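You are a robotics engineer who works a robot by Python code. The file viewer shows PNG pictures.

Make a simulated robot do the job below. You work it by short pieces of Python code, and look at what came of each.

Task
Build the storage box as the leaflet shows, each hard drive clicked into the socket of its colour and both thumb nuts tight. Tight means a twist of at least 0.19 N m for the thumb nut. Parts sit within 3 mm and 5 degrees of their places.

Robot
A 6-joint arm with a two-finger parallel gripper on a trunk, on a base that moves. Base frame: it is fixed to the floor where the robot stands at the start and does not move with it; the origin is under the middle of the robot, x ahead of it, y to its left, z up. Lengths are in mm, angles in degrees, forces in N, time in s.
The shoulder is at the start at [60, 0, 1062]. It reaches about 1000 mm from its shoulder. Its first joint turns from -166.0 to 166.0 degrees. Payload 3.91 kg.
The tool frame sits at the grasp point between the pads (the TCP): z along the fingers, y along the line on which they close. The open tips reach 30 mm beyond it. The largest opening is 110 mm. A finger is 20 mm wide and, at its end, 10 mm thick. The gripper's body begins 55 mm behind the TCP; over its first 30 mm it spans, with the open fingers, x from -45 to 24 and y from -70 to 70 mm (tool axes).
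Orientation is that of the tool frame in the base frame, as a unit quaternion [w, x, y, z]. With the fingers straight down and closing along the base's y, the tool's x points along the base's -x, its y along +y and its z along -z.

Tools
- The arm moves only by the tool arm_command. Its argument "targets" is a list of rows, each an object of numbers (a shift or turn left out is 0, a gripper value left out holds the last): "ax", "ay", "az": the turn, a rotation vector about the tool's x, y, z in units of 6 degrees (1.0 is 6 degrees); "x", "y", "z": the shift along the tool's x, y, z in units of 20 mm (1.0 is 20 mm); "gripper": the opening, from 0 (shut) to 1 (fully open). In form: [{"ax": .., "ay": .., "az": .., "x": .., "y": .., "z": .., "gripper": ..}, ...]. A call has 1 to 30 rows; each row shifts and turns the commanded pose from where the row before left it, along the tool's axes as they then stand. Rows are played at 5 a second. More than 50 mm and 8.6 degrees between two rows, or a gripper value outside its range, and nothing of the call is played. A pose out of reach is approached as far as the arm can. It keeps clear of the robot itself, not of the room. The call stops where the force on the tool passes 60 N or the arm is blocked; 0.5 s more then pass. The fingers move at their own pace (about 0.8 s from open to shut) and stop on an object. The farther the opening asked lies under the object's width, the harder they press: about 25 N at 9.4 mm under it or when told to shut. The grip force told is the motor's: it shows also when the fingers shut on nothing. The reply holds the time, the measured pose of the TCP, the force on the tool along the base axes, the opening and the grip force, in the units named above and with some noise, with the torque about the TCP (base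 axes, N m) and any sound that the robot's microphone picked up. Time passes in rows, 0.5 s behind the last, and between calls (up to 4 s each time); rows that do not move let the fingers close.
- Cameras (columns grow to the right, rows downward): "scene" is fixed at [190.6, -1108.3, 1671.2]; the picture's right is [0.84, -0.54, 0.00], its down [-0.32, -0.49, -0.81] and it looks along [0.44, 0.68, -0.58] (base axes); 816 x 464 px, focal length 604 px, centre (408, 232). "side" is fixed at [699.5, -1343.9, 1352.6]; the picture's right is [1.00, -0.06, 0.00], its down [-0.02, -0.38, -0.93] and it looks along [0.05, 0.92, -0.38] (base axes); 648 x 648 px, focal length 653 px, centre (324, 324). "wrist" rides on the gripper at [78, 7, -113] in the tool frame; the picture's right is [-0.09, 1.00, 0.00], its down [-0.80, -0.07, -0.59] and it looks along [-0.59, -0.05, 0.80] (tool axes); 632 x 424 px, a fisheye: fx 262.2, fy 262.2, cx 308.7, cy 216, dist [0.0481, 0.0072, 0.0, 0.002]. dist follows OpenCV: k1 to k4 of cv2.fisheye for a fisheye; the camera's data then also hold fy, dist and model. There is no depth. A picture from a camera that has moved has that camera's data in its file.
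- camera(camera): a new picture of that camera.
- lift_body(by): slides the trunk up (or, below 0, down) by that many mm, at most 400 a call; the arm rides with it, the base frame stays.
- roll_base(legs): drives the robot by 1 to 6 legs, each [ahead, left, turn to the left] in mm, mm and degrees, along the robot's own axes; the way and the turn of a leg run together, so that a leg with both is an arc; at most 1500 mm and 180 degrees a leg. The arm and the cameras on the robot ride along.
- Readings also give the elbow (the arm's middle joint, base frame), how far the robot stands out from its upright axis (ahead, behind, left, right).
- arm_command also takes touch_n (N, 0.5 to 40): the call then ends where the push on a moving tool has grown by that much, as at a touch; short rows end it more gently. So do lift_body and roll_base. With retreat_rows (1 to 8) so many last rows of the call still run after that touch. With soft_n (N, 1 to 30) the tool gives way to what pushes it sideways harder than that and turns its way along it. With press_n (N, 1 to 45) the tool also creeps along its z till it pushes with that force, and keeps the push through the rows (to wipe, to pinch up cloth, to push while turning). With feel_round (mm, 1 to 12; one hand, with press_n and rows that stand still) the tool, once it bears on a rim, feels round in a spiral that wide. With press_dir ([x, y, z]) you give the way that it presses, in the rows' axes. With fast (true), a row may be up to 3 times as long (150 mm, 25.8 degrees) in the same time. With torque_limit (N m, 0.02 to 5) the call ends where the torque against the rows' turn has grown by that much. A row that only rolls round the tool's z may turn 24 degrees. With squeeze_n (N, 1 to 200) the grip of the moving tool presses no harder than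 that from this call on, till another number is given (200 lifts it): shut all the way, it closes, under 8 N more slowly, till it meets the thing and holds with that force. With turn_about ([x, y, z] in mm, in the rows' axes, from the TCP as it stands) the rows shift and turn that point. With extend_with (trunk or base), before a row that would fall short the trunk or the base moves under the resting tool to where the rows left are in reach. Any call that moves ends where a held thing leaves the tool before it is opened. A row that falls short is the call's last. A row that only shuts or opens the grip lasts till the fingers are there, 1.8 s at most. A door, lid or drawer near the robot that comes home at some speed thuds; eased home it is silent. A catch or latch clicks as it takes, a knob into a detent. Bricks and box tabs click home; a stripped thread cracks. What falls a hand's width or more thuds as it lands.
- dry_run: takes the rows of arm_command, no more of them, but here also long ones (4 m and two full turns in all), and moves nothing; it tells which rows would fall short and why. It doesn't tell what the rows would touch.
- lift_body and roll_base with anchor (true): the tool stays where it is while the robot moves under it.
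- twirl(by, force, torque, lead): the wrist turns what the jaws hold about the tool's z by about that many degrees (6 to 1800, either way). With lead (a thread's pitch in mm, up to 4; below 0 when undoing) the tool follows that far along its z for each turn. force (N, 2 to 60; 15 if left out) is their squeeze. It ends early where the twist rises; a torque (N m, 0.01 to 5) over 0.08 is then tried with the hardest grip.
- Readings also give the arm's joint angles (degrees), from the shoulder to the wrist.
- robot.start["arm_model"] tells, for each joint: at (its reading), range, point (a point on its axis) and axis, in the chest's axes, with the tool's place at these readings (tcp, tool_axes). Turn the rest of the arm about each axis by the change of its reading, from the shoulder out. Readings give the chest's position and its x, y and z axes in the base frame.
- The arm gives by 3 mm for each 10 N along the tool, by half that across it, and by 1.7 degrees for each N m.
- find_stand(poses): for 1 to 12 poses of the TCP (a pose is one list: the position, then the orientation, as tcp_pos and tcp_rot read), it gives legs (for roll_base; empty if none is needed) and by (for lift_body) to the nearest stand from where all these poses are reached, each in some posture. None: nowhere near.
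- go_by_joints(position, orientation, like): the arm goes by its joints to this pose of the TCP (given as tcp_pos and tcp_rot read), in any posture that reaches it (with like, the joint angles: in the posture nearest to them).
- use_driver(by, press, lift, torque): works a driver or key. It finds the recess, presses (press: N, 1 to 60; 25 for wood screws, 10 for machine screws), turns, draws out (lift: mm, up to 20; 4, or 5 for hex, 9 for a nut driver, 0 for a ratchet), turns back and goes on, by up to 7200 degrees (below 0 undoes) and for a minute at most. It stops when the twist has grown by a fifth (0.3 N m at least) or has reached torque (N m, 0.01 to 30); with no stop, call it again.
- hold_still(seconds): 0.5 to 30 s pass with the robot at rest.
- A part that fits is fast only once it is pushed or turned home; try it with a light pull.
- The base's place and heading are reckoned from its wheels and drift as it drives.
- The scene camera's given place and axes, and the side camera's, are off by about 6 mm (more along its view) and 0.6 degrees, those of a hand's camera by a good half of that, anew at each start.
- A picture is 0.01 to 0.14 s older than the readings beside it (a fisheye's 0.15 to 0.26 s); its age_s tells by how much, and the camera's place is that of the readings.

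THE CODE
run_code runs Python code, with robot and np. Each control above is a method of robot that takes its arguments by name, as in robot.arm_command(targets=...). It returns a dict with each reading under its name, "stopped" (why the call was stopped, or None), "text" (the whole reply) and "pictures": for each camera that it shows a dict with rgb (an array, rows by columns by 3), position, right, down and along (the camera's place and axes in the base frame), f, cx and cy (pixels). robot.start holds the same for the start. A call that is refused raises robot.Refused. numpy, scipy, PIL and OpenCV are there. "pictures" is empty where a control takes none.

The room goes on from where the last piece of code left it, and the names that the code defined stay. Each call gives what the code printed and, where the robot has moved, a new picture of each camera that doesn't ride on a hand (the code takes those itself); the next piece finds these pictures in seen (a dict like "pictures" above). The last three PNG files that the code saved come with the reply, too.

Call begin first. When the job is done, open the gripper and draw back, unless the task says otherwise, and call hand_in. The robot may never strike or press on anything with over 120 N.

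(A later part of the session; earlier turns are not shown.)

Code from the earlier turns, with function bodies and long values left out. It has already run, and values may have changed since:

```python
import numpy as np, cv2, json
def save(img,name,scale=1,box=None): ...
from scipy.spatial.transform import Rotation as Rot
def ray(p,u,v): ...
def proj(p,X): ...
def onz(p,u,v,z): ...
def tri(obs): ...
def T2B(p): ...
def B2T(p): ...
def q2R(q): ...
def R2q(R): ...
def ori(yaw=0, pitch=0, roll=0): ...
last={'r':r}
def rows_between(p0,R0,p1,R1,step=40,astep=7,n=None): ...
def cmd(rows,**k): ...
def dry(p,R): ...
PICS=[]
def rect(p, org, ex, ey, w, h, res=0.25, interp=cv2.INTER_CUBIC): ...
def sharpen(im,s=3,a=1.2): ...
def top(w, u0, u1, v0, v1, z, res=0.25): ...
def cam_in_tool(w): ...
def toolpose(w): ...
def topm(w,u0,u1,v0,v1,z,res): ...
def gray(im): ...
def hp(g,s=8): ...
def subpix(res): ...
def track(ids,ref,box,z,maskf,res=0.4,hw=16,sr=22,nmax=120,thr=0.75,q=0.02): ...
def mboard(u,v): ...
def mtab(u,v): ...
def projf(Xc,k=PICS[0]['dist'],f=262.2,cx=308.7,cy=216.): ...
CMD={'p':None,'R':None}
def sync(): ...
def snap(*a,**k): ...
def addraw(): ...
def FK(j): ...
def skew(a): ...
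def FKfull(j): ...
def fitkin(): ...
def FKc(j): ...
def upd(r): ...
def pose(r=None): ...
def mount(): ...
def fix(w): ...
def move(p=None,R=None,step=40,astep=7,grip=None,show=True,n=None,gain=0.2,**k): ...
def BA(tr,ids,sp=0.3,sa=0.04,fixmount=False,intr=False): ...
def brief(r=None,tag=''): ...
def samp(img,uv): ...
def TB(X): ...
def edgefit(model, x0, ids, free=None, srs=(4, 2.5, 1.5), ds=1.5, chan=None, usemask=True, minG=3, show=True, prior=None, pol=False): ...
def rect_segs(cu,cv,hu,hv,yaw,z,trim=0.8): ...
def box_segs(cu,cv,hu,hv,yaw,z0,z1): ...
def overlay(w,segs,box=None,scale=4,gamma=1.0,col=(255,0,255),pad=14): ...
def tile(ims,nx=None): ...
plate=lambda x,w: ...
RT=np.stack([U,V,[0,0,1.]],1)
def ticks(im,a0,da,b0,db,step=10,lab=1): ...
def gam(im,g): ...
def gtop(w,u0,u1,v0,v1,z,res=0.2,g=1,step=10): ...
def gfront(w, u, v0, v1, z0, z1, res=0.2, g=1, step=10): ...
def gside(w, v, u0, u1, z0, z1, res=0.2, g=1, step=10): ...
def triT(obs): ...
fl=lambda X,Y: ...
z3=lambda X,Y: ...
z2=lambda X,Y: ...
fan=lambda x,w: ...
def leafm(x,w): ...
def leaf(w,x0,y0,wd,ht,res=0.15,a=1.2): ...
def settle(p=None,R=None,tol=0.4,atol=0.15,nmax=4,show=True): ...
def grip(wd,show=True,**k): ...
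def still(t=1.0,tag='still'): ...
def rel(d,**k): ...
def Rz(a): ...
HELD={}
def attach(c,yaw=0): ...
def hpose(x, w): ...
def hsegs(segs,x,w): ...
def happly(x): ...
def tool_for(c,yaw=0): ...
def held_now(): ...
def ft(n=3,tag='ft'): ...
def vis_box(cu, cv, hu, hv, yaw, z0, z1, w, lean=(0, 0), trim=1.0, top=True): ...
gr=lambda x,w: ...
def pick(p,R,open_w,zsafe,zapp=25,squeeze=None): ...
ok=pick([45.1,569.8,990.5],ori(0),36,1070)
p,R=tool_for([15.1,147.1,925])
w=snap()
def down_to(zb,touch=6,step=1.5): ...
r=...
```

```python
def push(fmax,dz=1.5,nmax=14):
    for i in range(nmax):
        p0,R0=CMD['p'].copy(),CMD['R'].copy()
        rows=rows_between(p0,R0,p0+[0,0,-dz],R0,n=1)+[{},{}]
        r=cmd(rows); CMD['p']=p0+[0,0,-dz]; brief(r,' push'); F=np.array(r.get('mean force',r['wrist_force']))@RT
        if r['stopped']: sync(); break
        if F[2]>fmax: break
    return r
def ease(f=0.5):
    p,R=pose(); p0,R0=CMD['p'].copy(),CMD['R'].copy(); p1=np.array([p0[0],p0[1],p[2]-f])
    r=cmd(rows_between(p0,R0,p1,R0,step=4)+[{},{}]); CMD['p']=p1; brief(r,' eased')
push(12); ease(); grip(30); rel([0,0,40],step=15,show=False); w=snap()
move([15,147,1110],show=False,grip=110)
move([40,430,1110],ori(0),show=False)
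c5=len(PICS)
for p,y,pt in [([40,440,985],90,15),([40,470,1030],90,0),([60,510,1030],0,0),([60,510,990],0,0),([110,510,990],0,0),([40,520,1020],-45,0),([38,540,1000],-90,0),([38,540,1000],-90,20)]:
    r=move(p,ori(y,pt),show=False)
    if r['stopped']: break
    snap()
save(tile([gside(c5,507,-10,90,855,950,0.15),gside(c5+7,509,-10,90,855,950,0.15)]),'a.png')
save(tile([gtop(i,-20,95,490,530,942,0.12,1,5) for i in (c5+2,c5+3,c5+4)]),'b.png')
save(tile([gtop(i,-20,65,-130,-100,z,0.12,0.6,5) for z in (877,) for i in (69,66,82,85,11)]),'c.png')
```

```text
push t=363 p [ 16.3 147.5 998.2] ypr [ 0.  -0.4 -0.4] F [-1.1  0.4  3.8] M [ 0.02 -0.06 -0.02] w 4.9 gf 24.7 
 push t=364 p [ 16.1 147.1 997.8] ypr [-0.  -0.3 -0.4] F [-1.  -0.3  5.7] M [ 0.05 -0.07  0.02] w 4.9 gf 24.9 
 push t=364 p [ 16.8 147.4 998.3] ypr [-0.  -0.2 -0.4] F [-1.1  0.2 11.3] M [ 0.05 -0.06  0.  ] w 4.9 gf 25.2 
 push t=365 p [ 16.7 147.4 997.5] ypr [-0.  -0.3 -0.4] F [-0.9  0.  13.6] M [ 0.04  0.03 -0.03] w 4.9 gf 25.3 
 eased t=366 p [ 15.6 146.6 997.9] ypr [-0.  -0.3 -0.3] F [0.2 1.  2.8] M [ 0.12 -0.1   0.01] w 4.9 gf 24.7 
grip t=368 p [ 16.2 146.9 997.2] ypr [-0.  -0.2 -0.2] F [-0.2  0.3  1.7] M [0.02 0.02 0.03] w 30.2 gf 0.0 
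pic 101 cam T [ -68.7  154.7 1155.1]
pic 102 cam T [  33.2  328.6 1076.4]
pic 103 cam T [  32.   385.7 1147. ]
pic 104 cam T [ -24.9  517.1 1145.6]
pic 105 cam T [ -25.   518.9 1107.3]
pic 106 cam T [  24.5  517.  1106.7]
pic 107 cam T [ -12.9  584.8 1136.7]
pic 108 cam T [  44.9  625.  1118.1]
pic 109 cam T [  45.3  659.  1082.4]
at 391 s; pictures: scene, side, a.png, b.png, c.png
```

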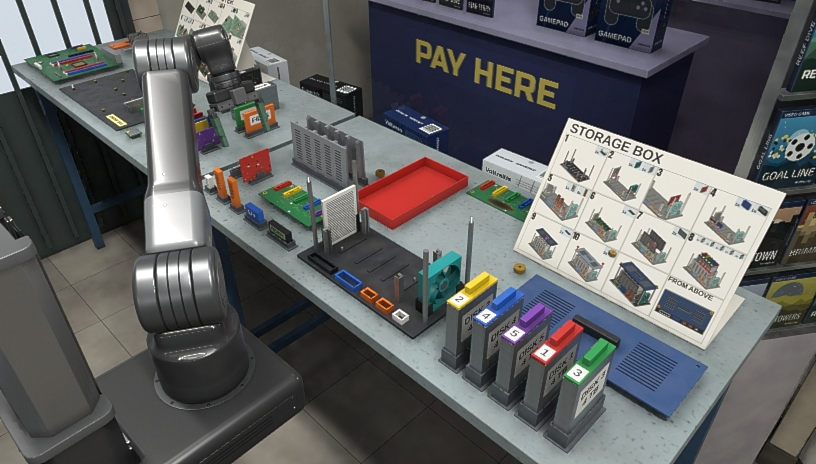

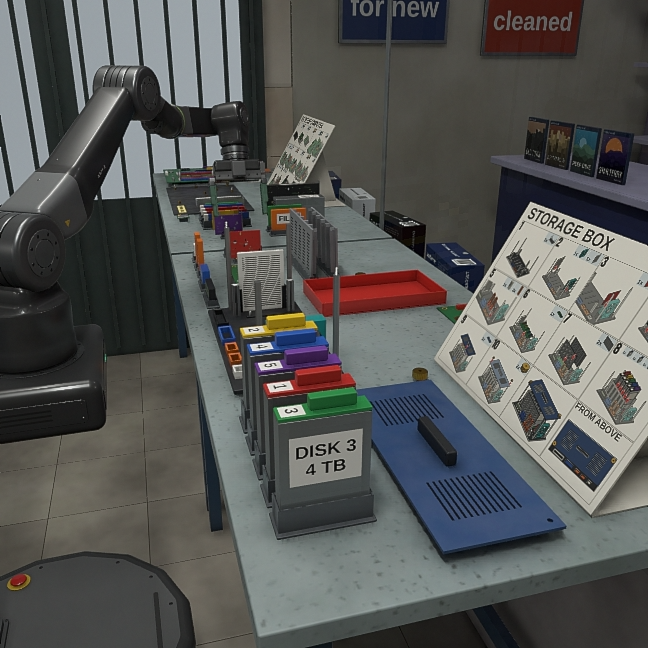

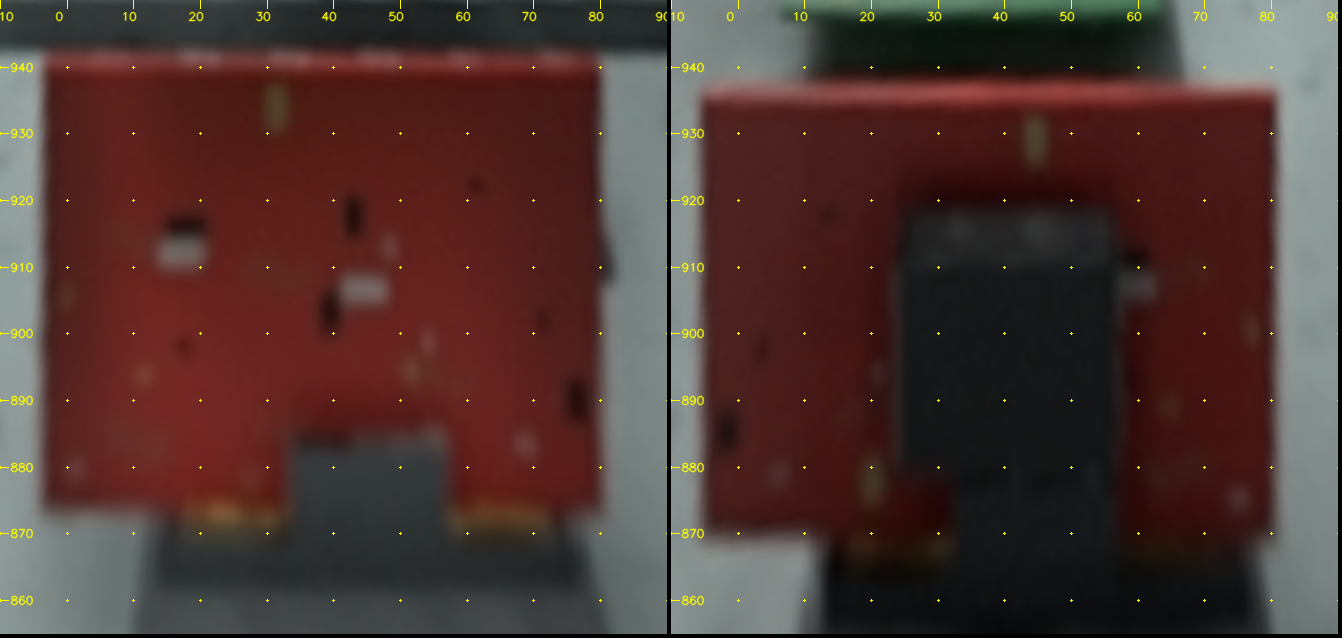

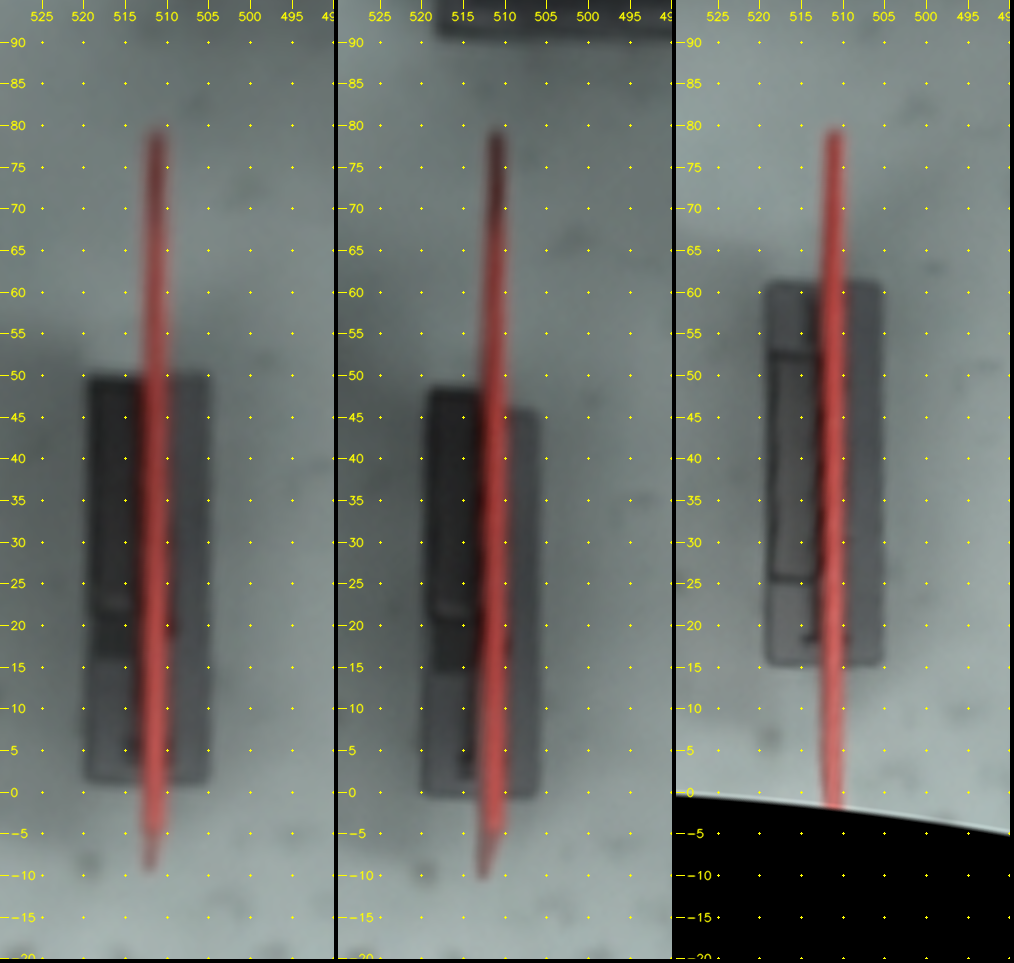

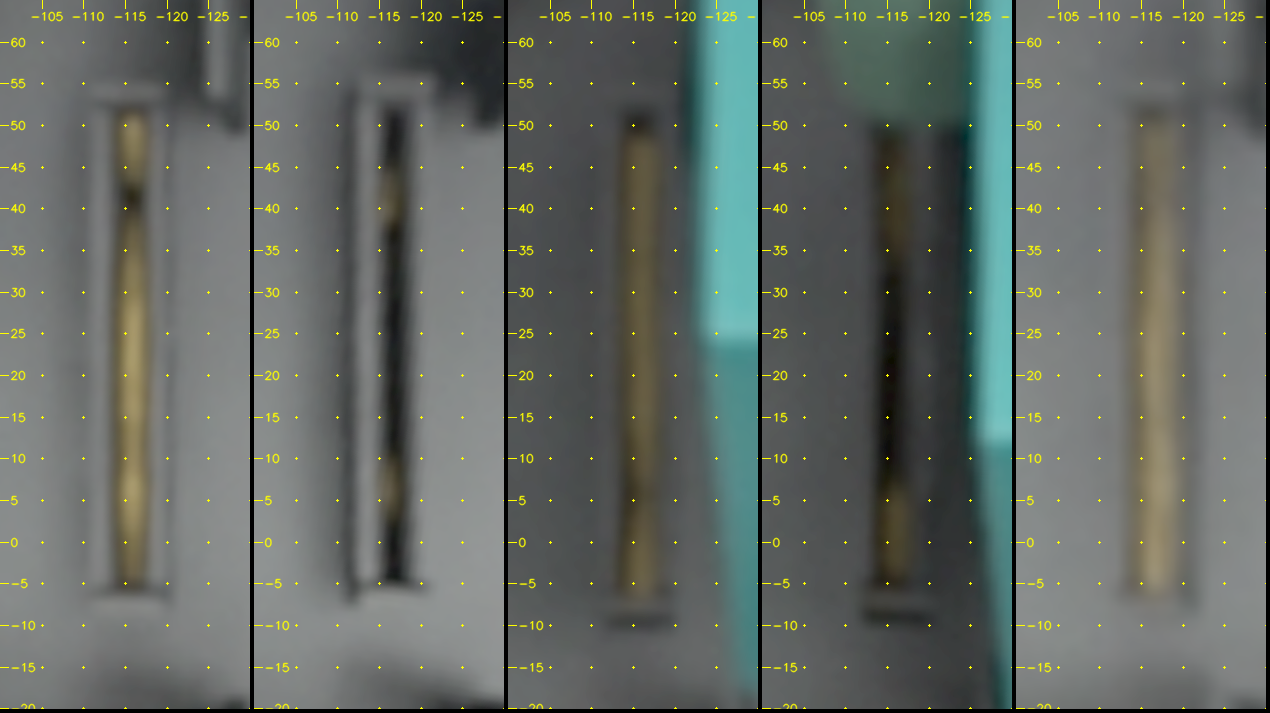

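```python
def cardm(x,w):
    cu,cv,hu,yaw,zt,Hh,lean,tl,ht=x
    R=Rz(yaw)@Rot.from_euler('xy',[lean,tl],degrees=True).as_matrix(); f=lambda a,b,z:np.array([cu,cv,zt])+R@[a,b,z]
    d=B2T(w['position'])-[cu,cv,0]; sb=np.sign(d[1])
    if abs(d[1])<15: return [None]*5
    sg=[(f(-hu+2,-sb*ht,0),f(hu-2,-sb*ht,0))]
    for sa in (-1,1):
        b=-sb*ht if sa*d[0]>hu else sb*ht
        sg.append((f(sa*hu,b,-2),f(sa*hu,b,-Hh+2)))
    sg+= [(f(-hu+1,sb*ht,-Hh),f(-hu+14,sb*ht,-Hh)),(f(hu-4,sb*ht,-Hh),f(hu-1,sb*ht,-Hh))]
    return sg
redness=lambda im:im[...,0]-0.5*(im[...,1]+im[...,2])
ci=[92,95,102,103,107,108,109,18,53,21]
xc=edgefit(cardm,[38,511.2,42.5,0,937.5,66,0,0,1],ci,free=list(range(8)),srs=(3,2,1.5),chan=redness,minG=8,ds=1)
xc2=edgefit(lambda x,w:[([x[0]-40,x[1]+s_*x[2]-40*np.radians(x[3]),xc[4]],[x[0]+40,x[1]+s_*x[2]+40*np.radians(x[3]),xc[4]]) for s_ in (-1,1)],[38,511.2,1.2,0],[104,105,106],free=[1,2,3],srs=(1.5,1),chan=redness)
save(tile([overlay(PICS[i],cardm(xc,PICS[i]),scale=4) for i in (102,103,107,108,109,95)],3),'a.png')
save(tile([gside(i,xc[1]-1,5,85,858,892,0.07,0.6,5) for i in (102,92)]+[gside(109,xc[1]+1,5,85,858,892,0.07,0.6,5)],1),'b.png')
save(tile([gside(i,-111.5,-15,65,866,890,0.07,0.6,5) for i in (71,89,62)],1),'c.png')
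```

```text
fit [ 37.91 510.77  42.44  -0.52 938.5   66.24  -1.12  -0.01   1.  ] n 1837 med 0.26
fit [ 38.   511.04   1.32  -0.11] n 319 med 0.12
at 391 s; pictures: a.png, b.png, c.png
```

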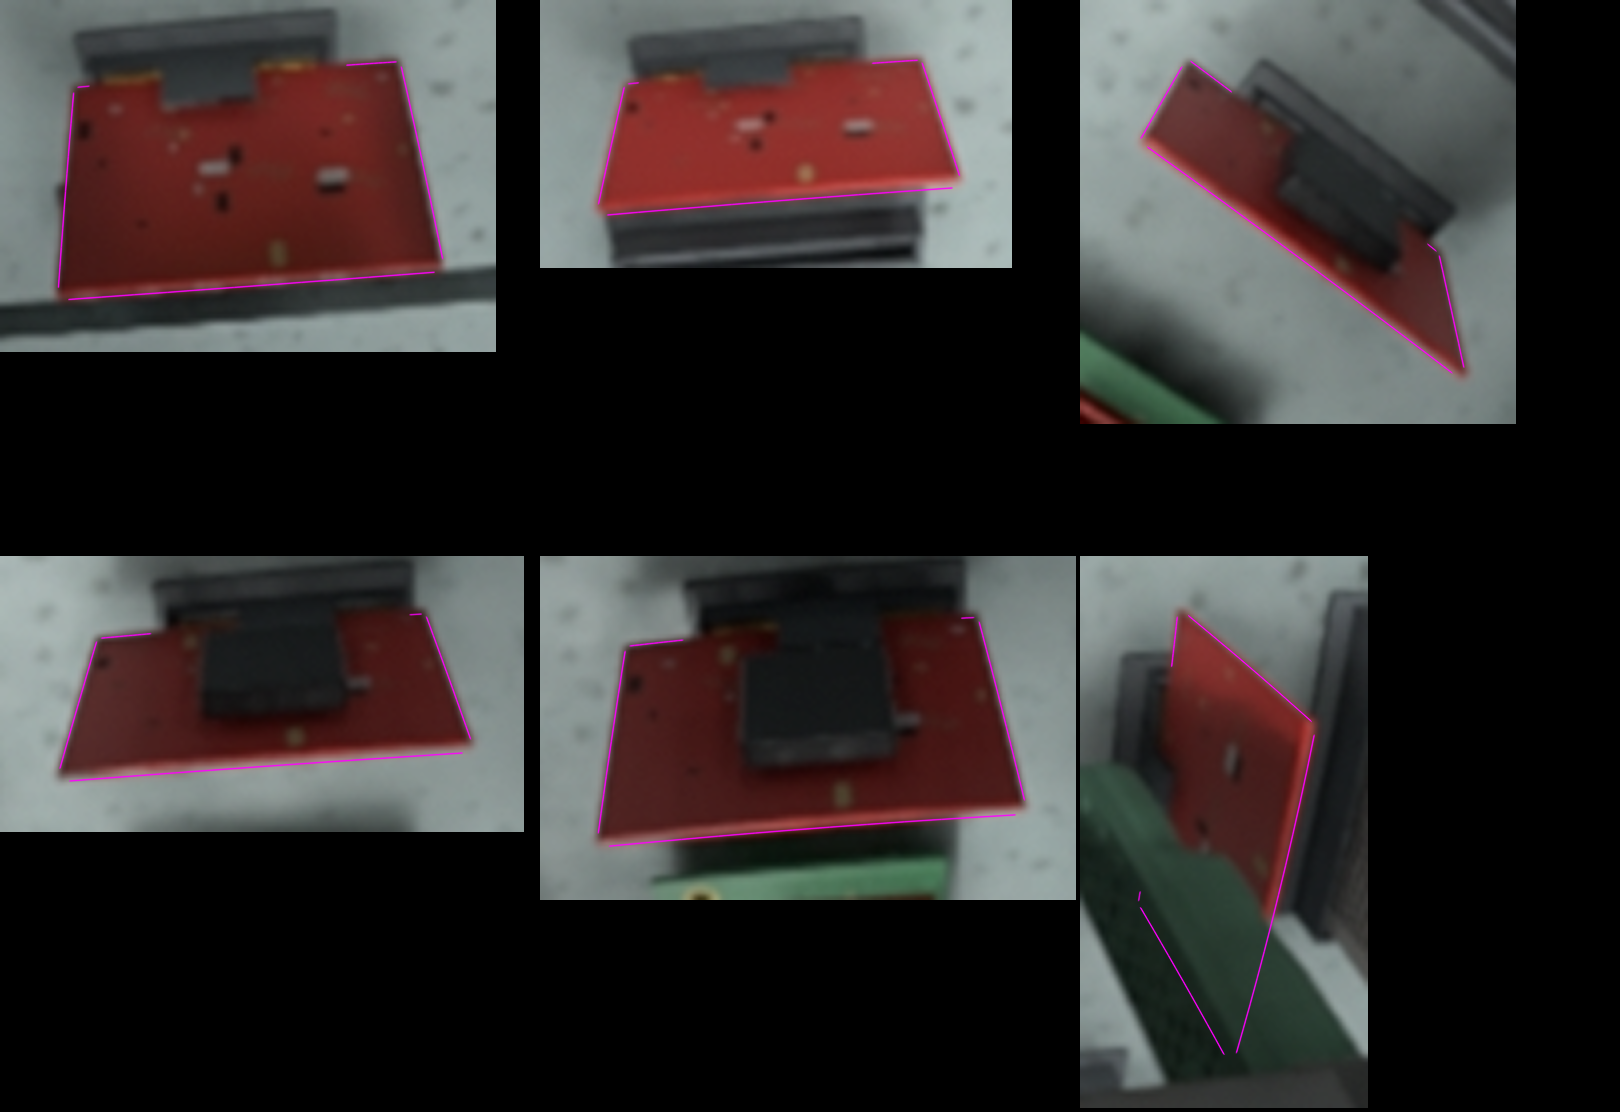

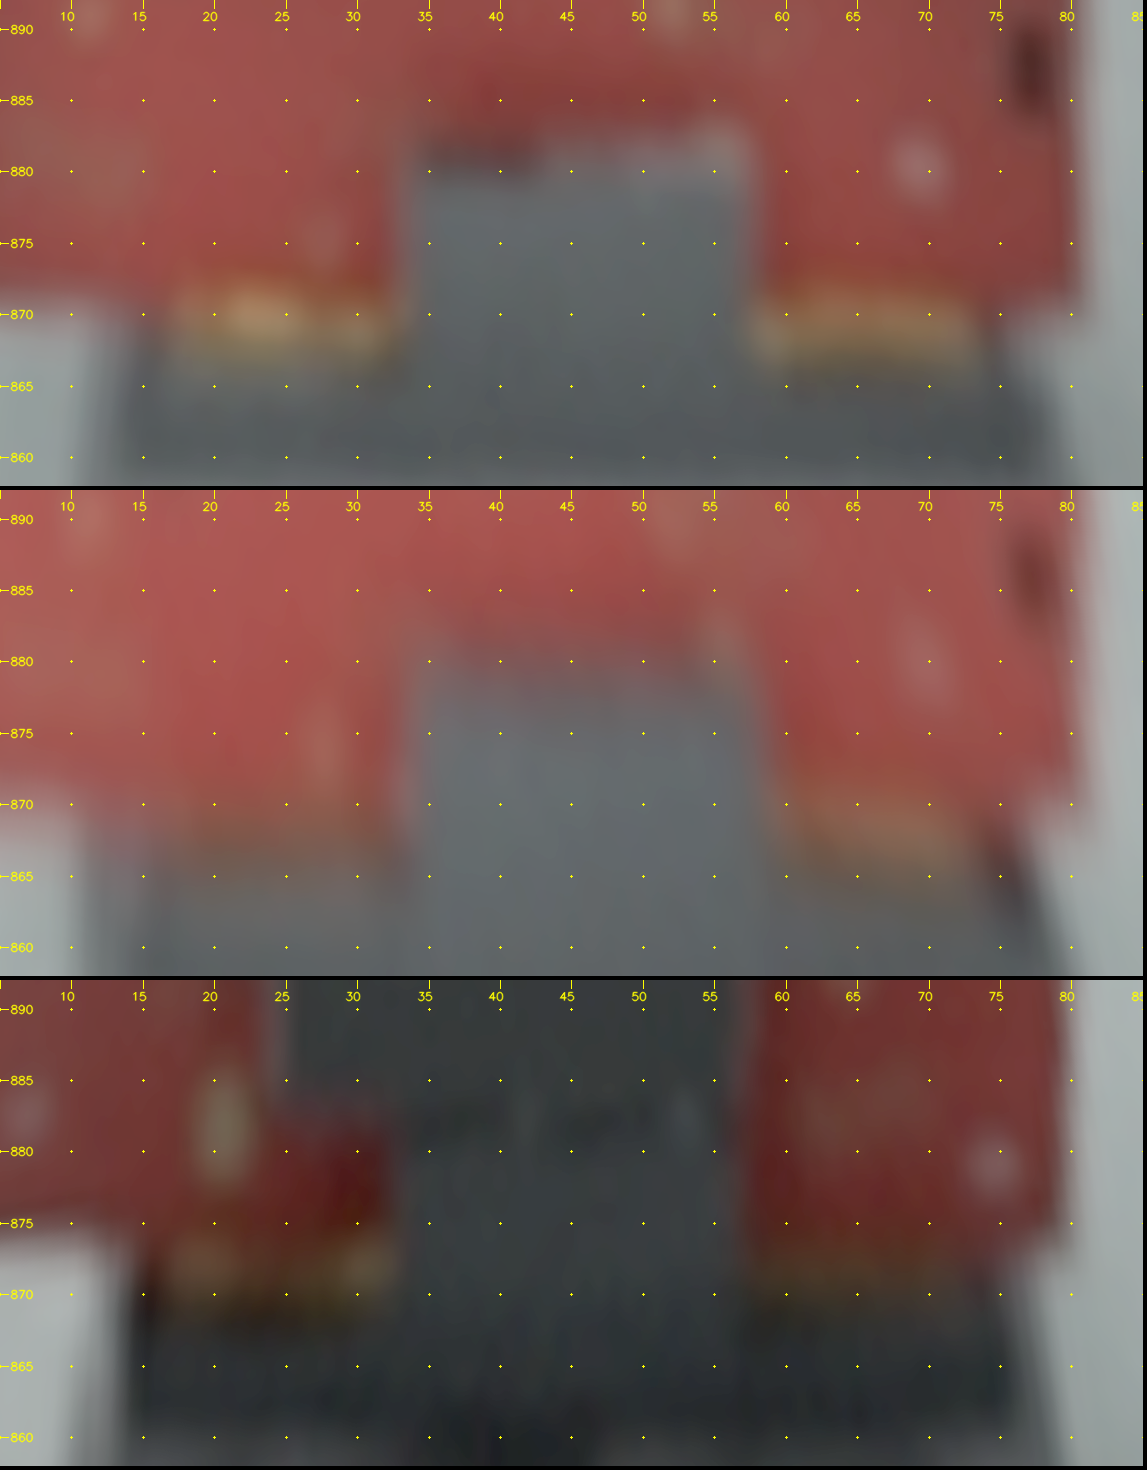

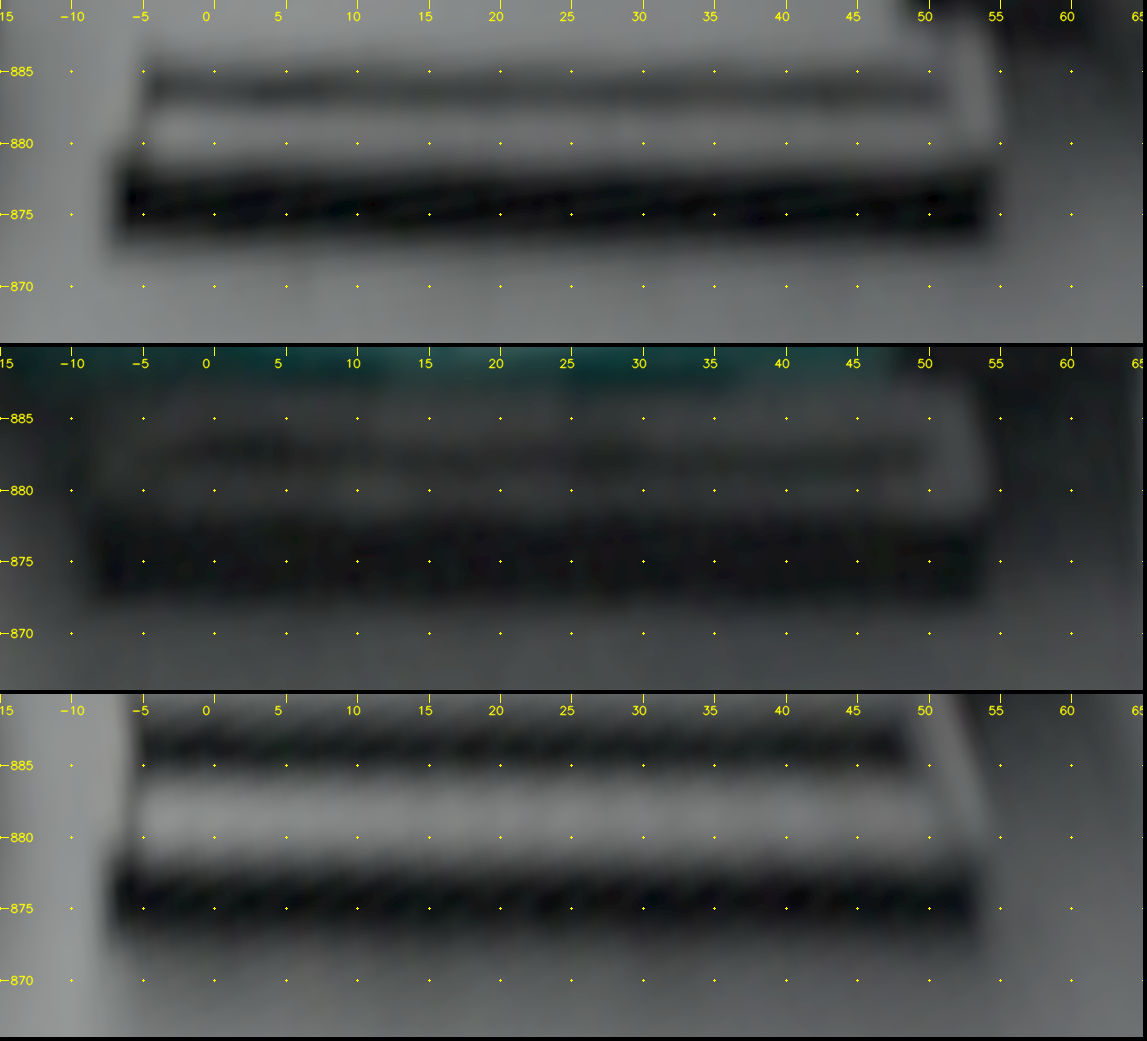

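```python
move([38,520,1040],ori(-60),show=False); move([38,512,1040],ori(0),show=False)
ok=pick([37.9,512.3,943],ori(90),102,1040)
if ok:
    attach([37.9+7.4,511.1,864.5],0); print(HELD)
    r=rel([0,0,25],step=2,touch_n=10); still()
    if not r['stopped']:
        rel([0,0,40],show=False); w1=snap(n=4)
        cseg=[([-49.9,-1,7],[35.1,-1,7]),([-49.9,-1,7],[-49.9,-1,73]),([35.1,-1,7],[35.1,-1,73]),([-49.9,1,73],[35.1,1,73]),([-28,-1,0],[28,-1,0])]
        save(tile([overlay(w,hsegs(cseg,np.zeros(6),w),(215,110,405,230),6) for w in (PICS[-3],PICS[-1])],1),'a.png')
```

```text
settled 1 t=402 p [ 37.9 512.1 943.6] ypr [90.  -0.1 -0.2] F [ 0.1 -0.9  0.4] M [ 0.01 -0.04  0.01] w 102.3 gf 0.2 
grip t=404 p [ 37.4 513.  943.9] ypr [90.3  0.3 -0.1] F [0.2 1.3 0.5] M [ 0.2  -0.01  0.01] w 85.2 gf 24.8 
still t=404 p [ 37.  512.5 943.3] ypr [90.3  0.2 -0.1] F [0.9 2.1 0.4] M [ 0.14 -0.01  0.  ] w 85.2 gf 25.1 
pic 111 cam T [  30.   426.8 1060.1]
{'c': array([ 1.78, -8.2 , 78.81]), 'R': array([[ 0.01, -1.  , -0.  ],
       [-1.  , -0.01, -0.  ],
       [ 0.  ,  0.  , -1.  ]])}
 t=408 p [ 37.6 512.3 968.6] ypr [90.3 -0.  -0.1] F [-0.8 -0.8 -0.8] M [-0.04  0.02 -0.03] w 85.2 gf 24.6 
still t=409 p [ 37.5 512.  968. ] ypr [90.4 -0.  -0.1] F [-0.3 -0.2 -0.5] M [-0.04  0.01 -0.02] w 85.2 gf 25.2 
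pic 112 cam T [  29.7  428.  1123.6]
at 410 s; pictures: scene, side, a.png
```

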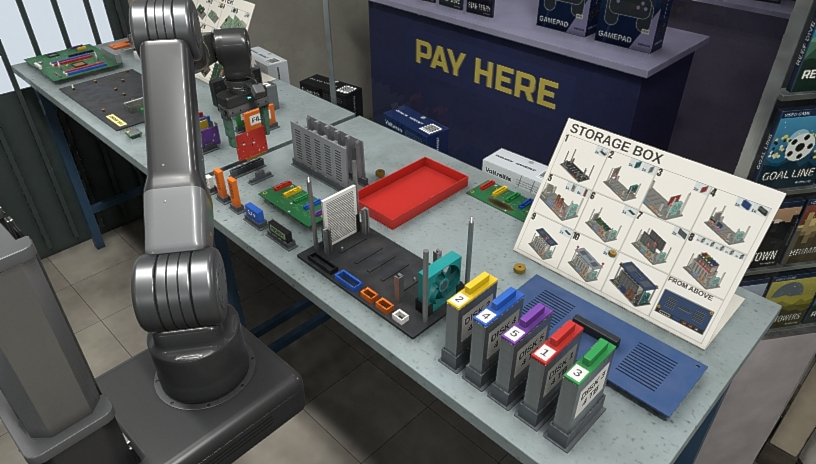

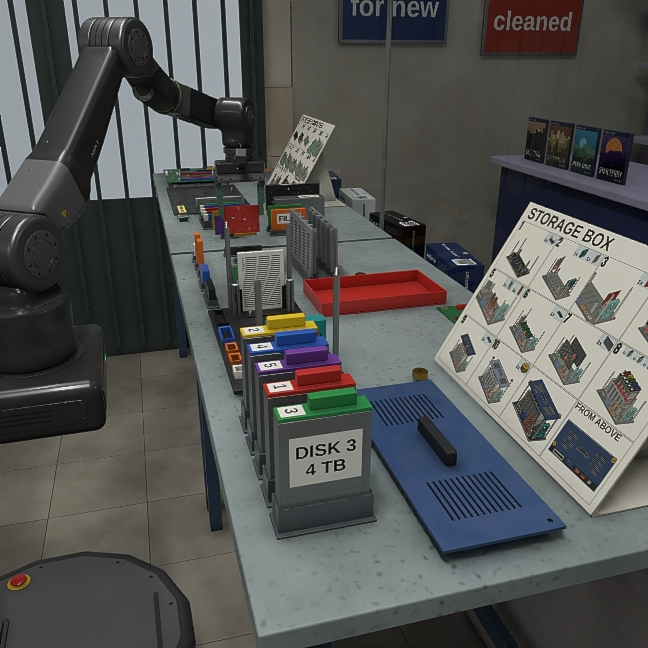

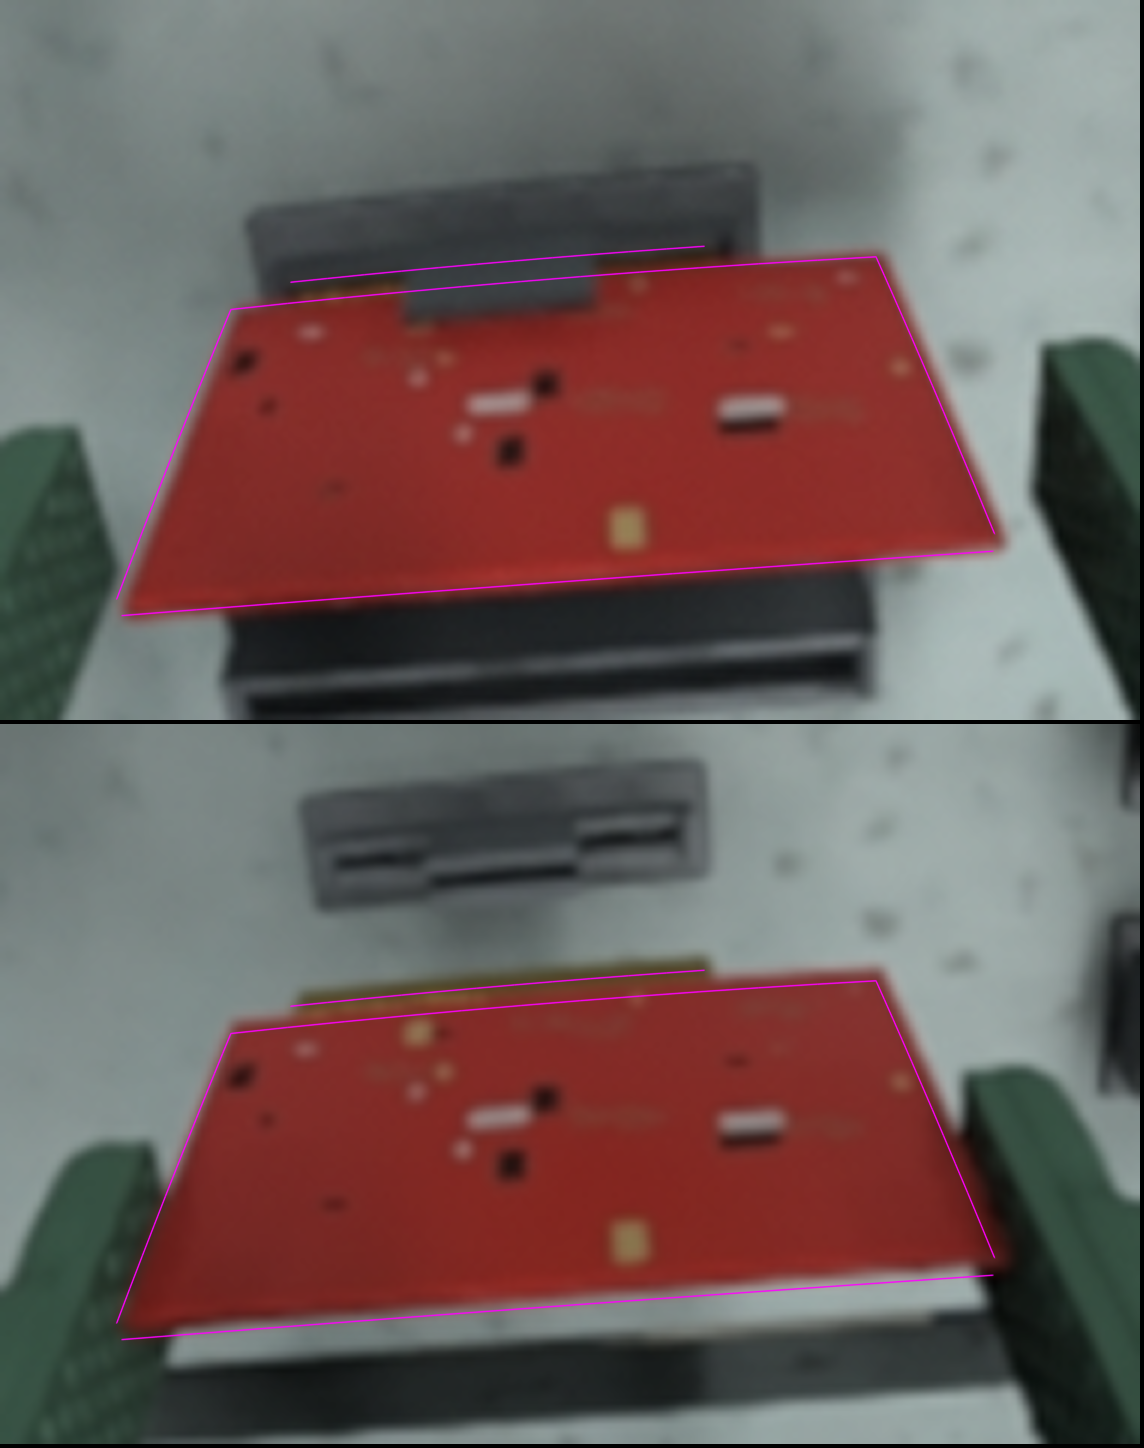

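```python
cs=[([-49,-1,7],[-31,-1,7]),([30,-1,7],[34.5,-1,7]),([-49.9,-1,9],[-49.9,-1,45]),([35.1,-1,9],[35.1,-1,45]),([-45,1,73],[30,1,73])]
# picture before the grasp, with the card's known place
class _W: pass
sv=dict(HELD); w0=PICS[110]; HELD['c']=w0['tR'].T@(np.array([45.3,511.1,864.5])-w0['tp']); HELD['R']=w0['tR'].T
x0=edgefit(lambda x,w:hsegs(cs,x,w),np.zeros(6),[110],free=[0,1,3,5],usemask=False,srs=(3,2,1.5),ds=0.7)
HELD.update(sv)
x1=edgefit(lambda x,w:hsegs(cs,x,w),np.zeros(6),[112],free=[0,1,3,5],usemask=False,srs=(3,2,1.5),ds=0.7)
happly(x1); print(HELD)
xt=edgefit(lambda x,w:hsegs([([x[0]-x[1]+2,-1,x[2]],[x[0]+x[1]-2,-1,x[2]]),([x[0]-x[1],-1,x[2]+1],[x[0]-x[1],-1,5]),([x[0]+x[1],-1,x[2]+1],[x[0]+x[1],-1,5])],np.zeros(6),w),[0,28,0],[112],usemask=False,srs=(2,1.5),ds=0.5)
save(overlay(PICS[112],hsegs(cseg,np.zeros(6),PICS[112]),(215,110,405,230),6),'a.png')
```

```text
fit [ 0.13  0.41  0.   -1.14  0.   -0.05] n 244 med 0.12
fit [-0.81 -0.79  0.   -0.59  0.    0.25] n 244 med 0.12
{'c': array([ 3.33, -7.39, 78.78]), 'R': array([[ 0.  , -1.  , -0.01],
       [-1.  , -0.  , -0.  ],
       [ 0.  ,  0.01, -1.  ]])}
fit [-0.26 27.6  -0.64] n 123 med 0.09
at 410 s; pictures: a.png
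```

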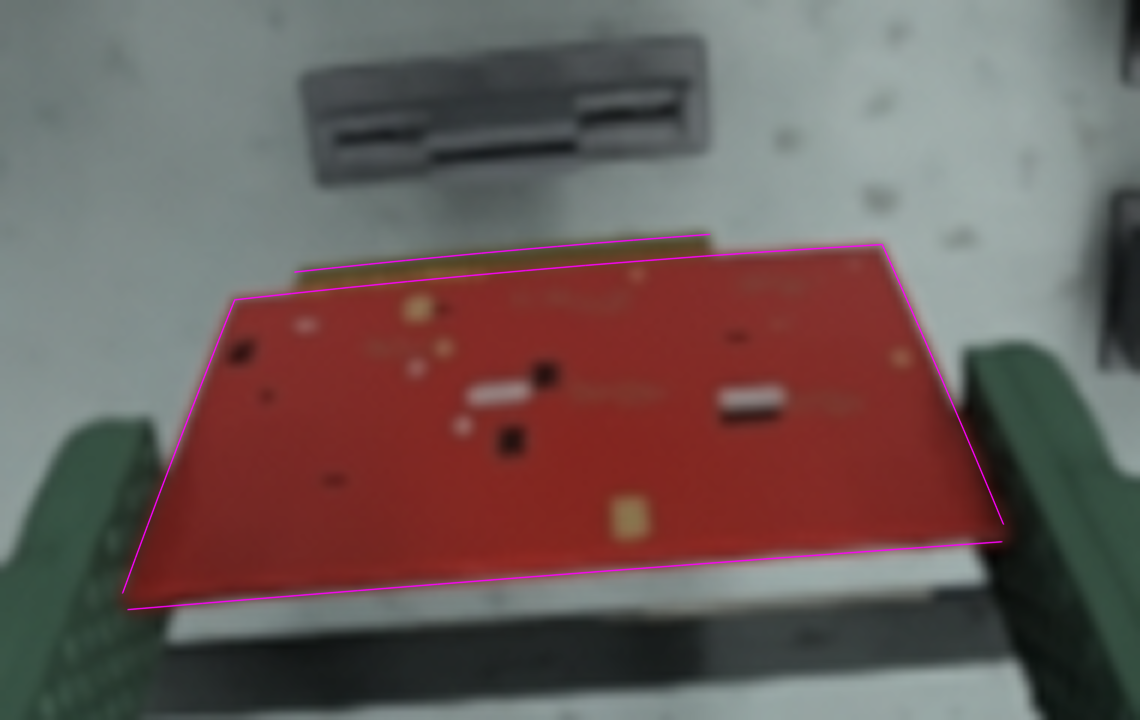

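```python
HELD['c']=HELD['c']+HELD['R']@[-0.25,0,-0.5]
move([37,500,1145],show=False); move([15,0,1145],ori(90),show=False)
p,R=tool_for([23.1,-115.8,990]); move(p,R,show=False)
p,R=tool_for([23.1,-115.8,900]); r=move(p,R,step=10,touch_n=4,show=False)
p,R=tool_for([23.1,-115.8,883]); r=move(p,R,step=5,touch_n=3,show=False); settle(p,R); w=snap('a.png',3,(100,20,532,280)); print(held_now())
# check the pose against the fan, whose place is known from earlier views
xfan=edgefit(fan,[15.2,-142.1,45.9,12.45,0,963],[88,89,w['id']],usemask=False,minG=8)
edgefit(fan,xfan,[w['id']],free=[0,1,4],usemask=False,minG=8)
```

```text
settled 3 t=425 p [  15.6 -113.   963.3] ypr [90.   0.8 -0.3] F [ 1.4 -0.9 -0.3] M [-0.03  0.01 -0.03] w 85.2 gf 24.7 
pic 113 cam T [   7.5 -199.6 1079.1]
(array([  23.1 , -114.94,  883.92]), array([ 0.  , -0.19, -0.21]))
fit [  14.89 -142.74   45.84   12.57   -0.11  963.31] n 421 med 0.13
fit [  14.76 -142.72   45.84   12.57   -0.12  963.31] n 140 med 0.12
at 425 s; pictures: scene, side, a.png
```

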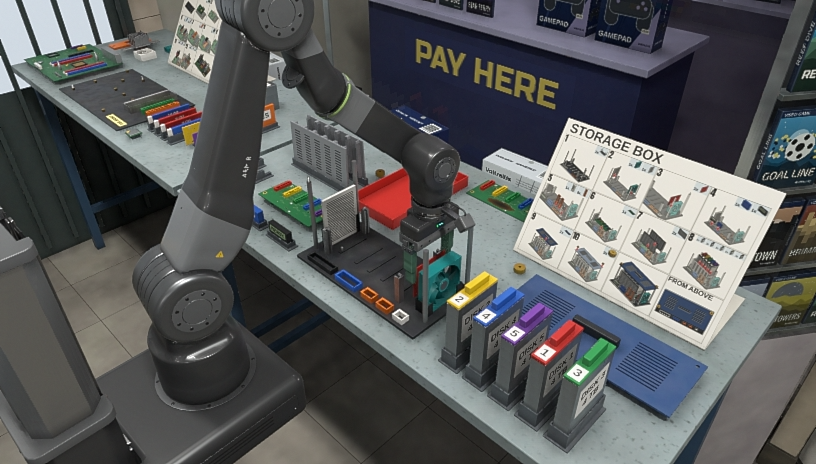

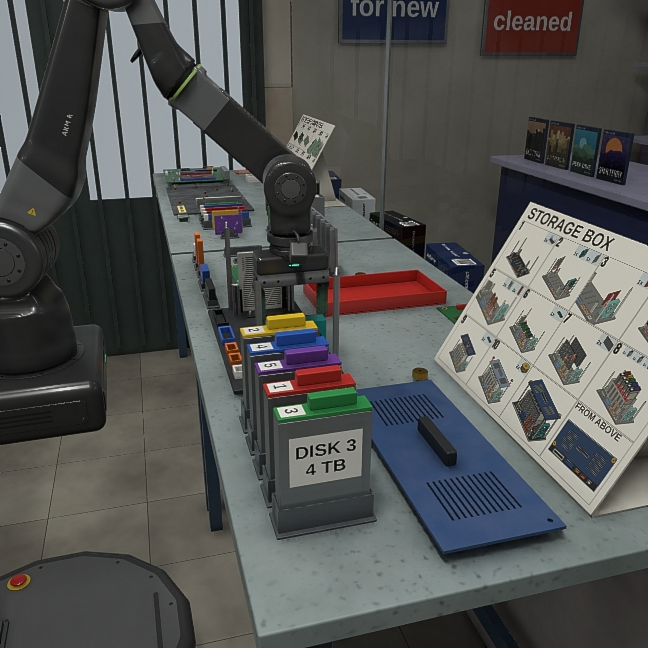

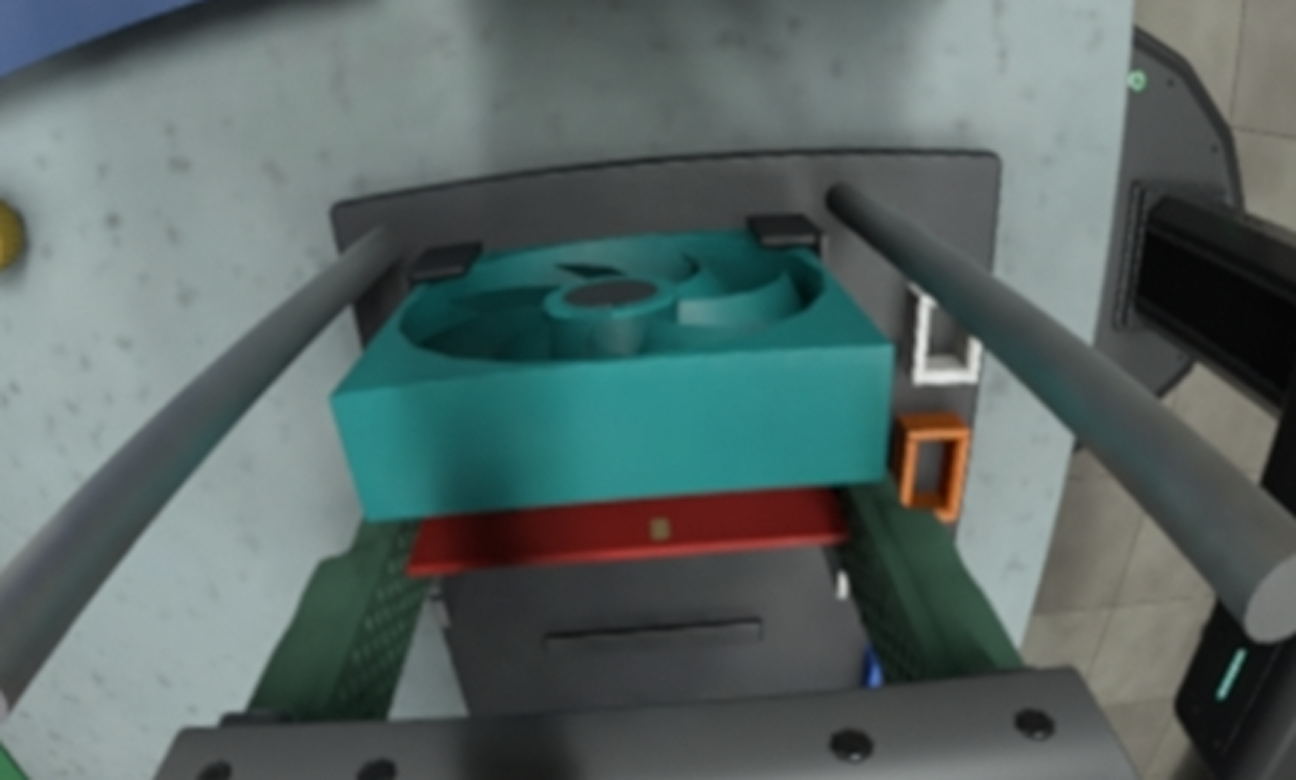

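```python
rel([0,-0.7,0],gain=0); print(held_now())
r=down_to(870,touch=4,step=1); ft(1)
r=push(4,1.0,3); ft(1)
```

```text
t=426 p [  15.2 -114.2  961.7] ypr [89.9  0.9 -0.2] F [ 1.1  0.6 -0.6] M [ 0.01  0.02 -0.02] w 85.2 gf 25.1 
(array([  22.54, -116.37,  882.41]), array([ 0.01, -0.09, -0.21]))
 t=428 p [  15.9 -113.6  959.1] ypr [90.   0.9  0. ] F [-0.9 -0.2 -1.3] M [-0.06  0.07 -0.01] w 85.2 gf 24.7 ['stopped in row 6: TOUCH']
  down -> [  23.  -115.7  879.8] stopped []
ft F [-0.4 -0.7 -1.2] M [-0.07  0.05  0.  ] held [  23.  -115.7  879.8] [ 0.04  0.11 -0.21]
 push t=429 p [  16.2 -114.1  958.3] ypr [90.   1.   0.2] F [-2.   0.5  3.6] M [ 0.04  0.12 -0.01] w 85.2 gf 24.8 
 push t=430 p [  15.7 -113.5  958.4] ypr [90.   0.9  0.1] F [-1.3 -0.6  4.2] M [-0.03  0.11  0.  ] w 85.2 gf 24.7 
ft F [-1.1 -0.8  3.7] M [-0.05  0.05 -0.04] held [  22.7 -115.6  879. ] [ 0.06  0.21 -0.11]
at 430 s; pictures: scene, side
```

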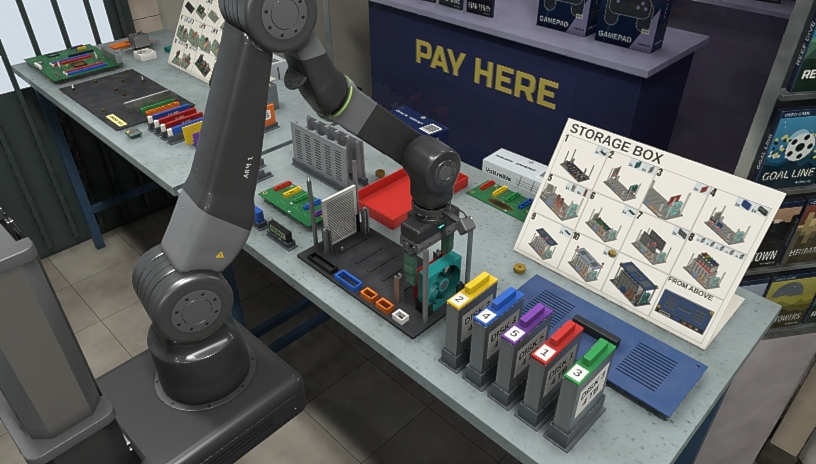

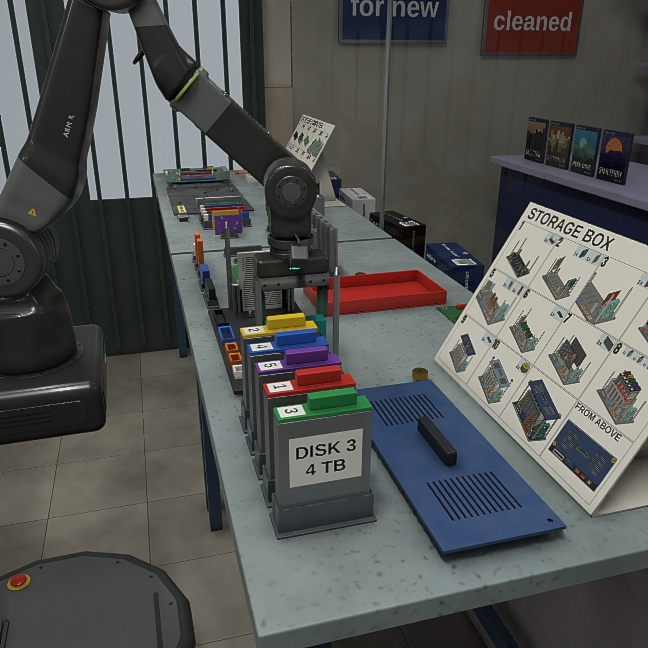

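```python
def fused():
    r=last['r']; p,R=pose(); pt=B2T(r['tcp_pos']); return (0.7*p+0.3*pt)+R@HELD['c']
base=CMD['p'].copy(); base[2]=pose()[0][2]+2.5; Rb=CMD['R'].copy()
def probe(du,dv,depth=6,touch=3):
    move([CMD['p'][0],CMD['p'][1],base[2]],Rb,gain=0,show=False)
    move(base+[du,dv,0],Rb,gain=0,show=False)
    p0=CMD['p'].copy()
    r=cmd(rows_between(p0,Rb,p0-[0,0,depth],Rb,step=0.75),touch_n=touch)
    if r['stopped']: CMD['p']=np.array([p0[0],p0[1],pose()[0][2]])
    else: CMD['p']=p0-[0,0,depth]
    print((du,dv),'->',fused().round(1),(r['stopped'] or '')[:18],(np.array(r['wrist_force'])@RT).round(1),(np.array(r['torque'])@RT).round(2))
    return r
for dv in (-1.2,1.2,-2.4,2.4):
    r=probe(0,dv)
    if fused()[2]<877: break
```

```text
(0, -1.2) -> [  22.9 -115.9  879.8] stopped in row 5:  [ 1.4  1.6 -0.5] [ 0.09 -0.12 -0.01]
(0, 1.2) -> [  22.6 -114.8  881.1] stopped in row 2:  [-0.6 -1.4 -1.1] [-0.08  0.02 -0.02]
(0, -2.4) -> [  22.2 -118.2  880.8] stopped in row 5:  [0.1 0.4 0.2] [-0.03  0.04  0.01]
(0, 2.4) -> [  22.7 -112.7  880.5] stopped in row 4:  [ 1.  -0.1  1. ] [-0.04  0.06  0.01]
at 440 s; pictures: scene, side
```

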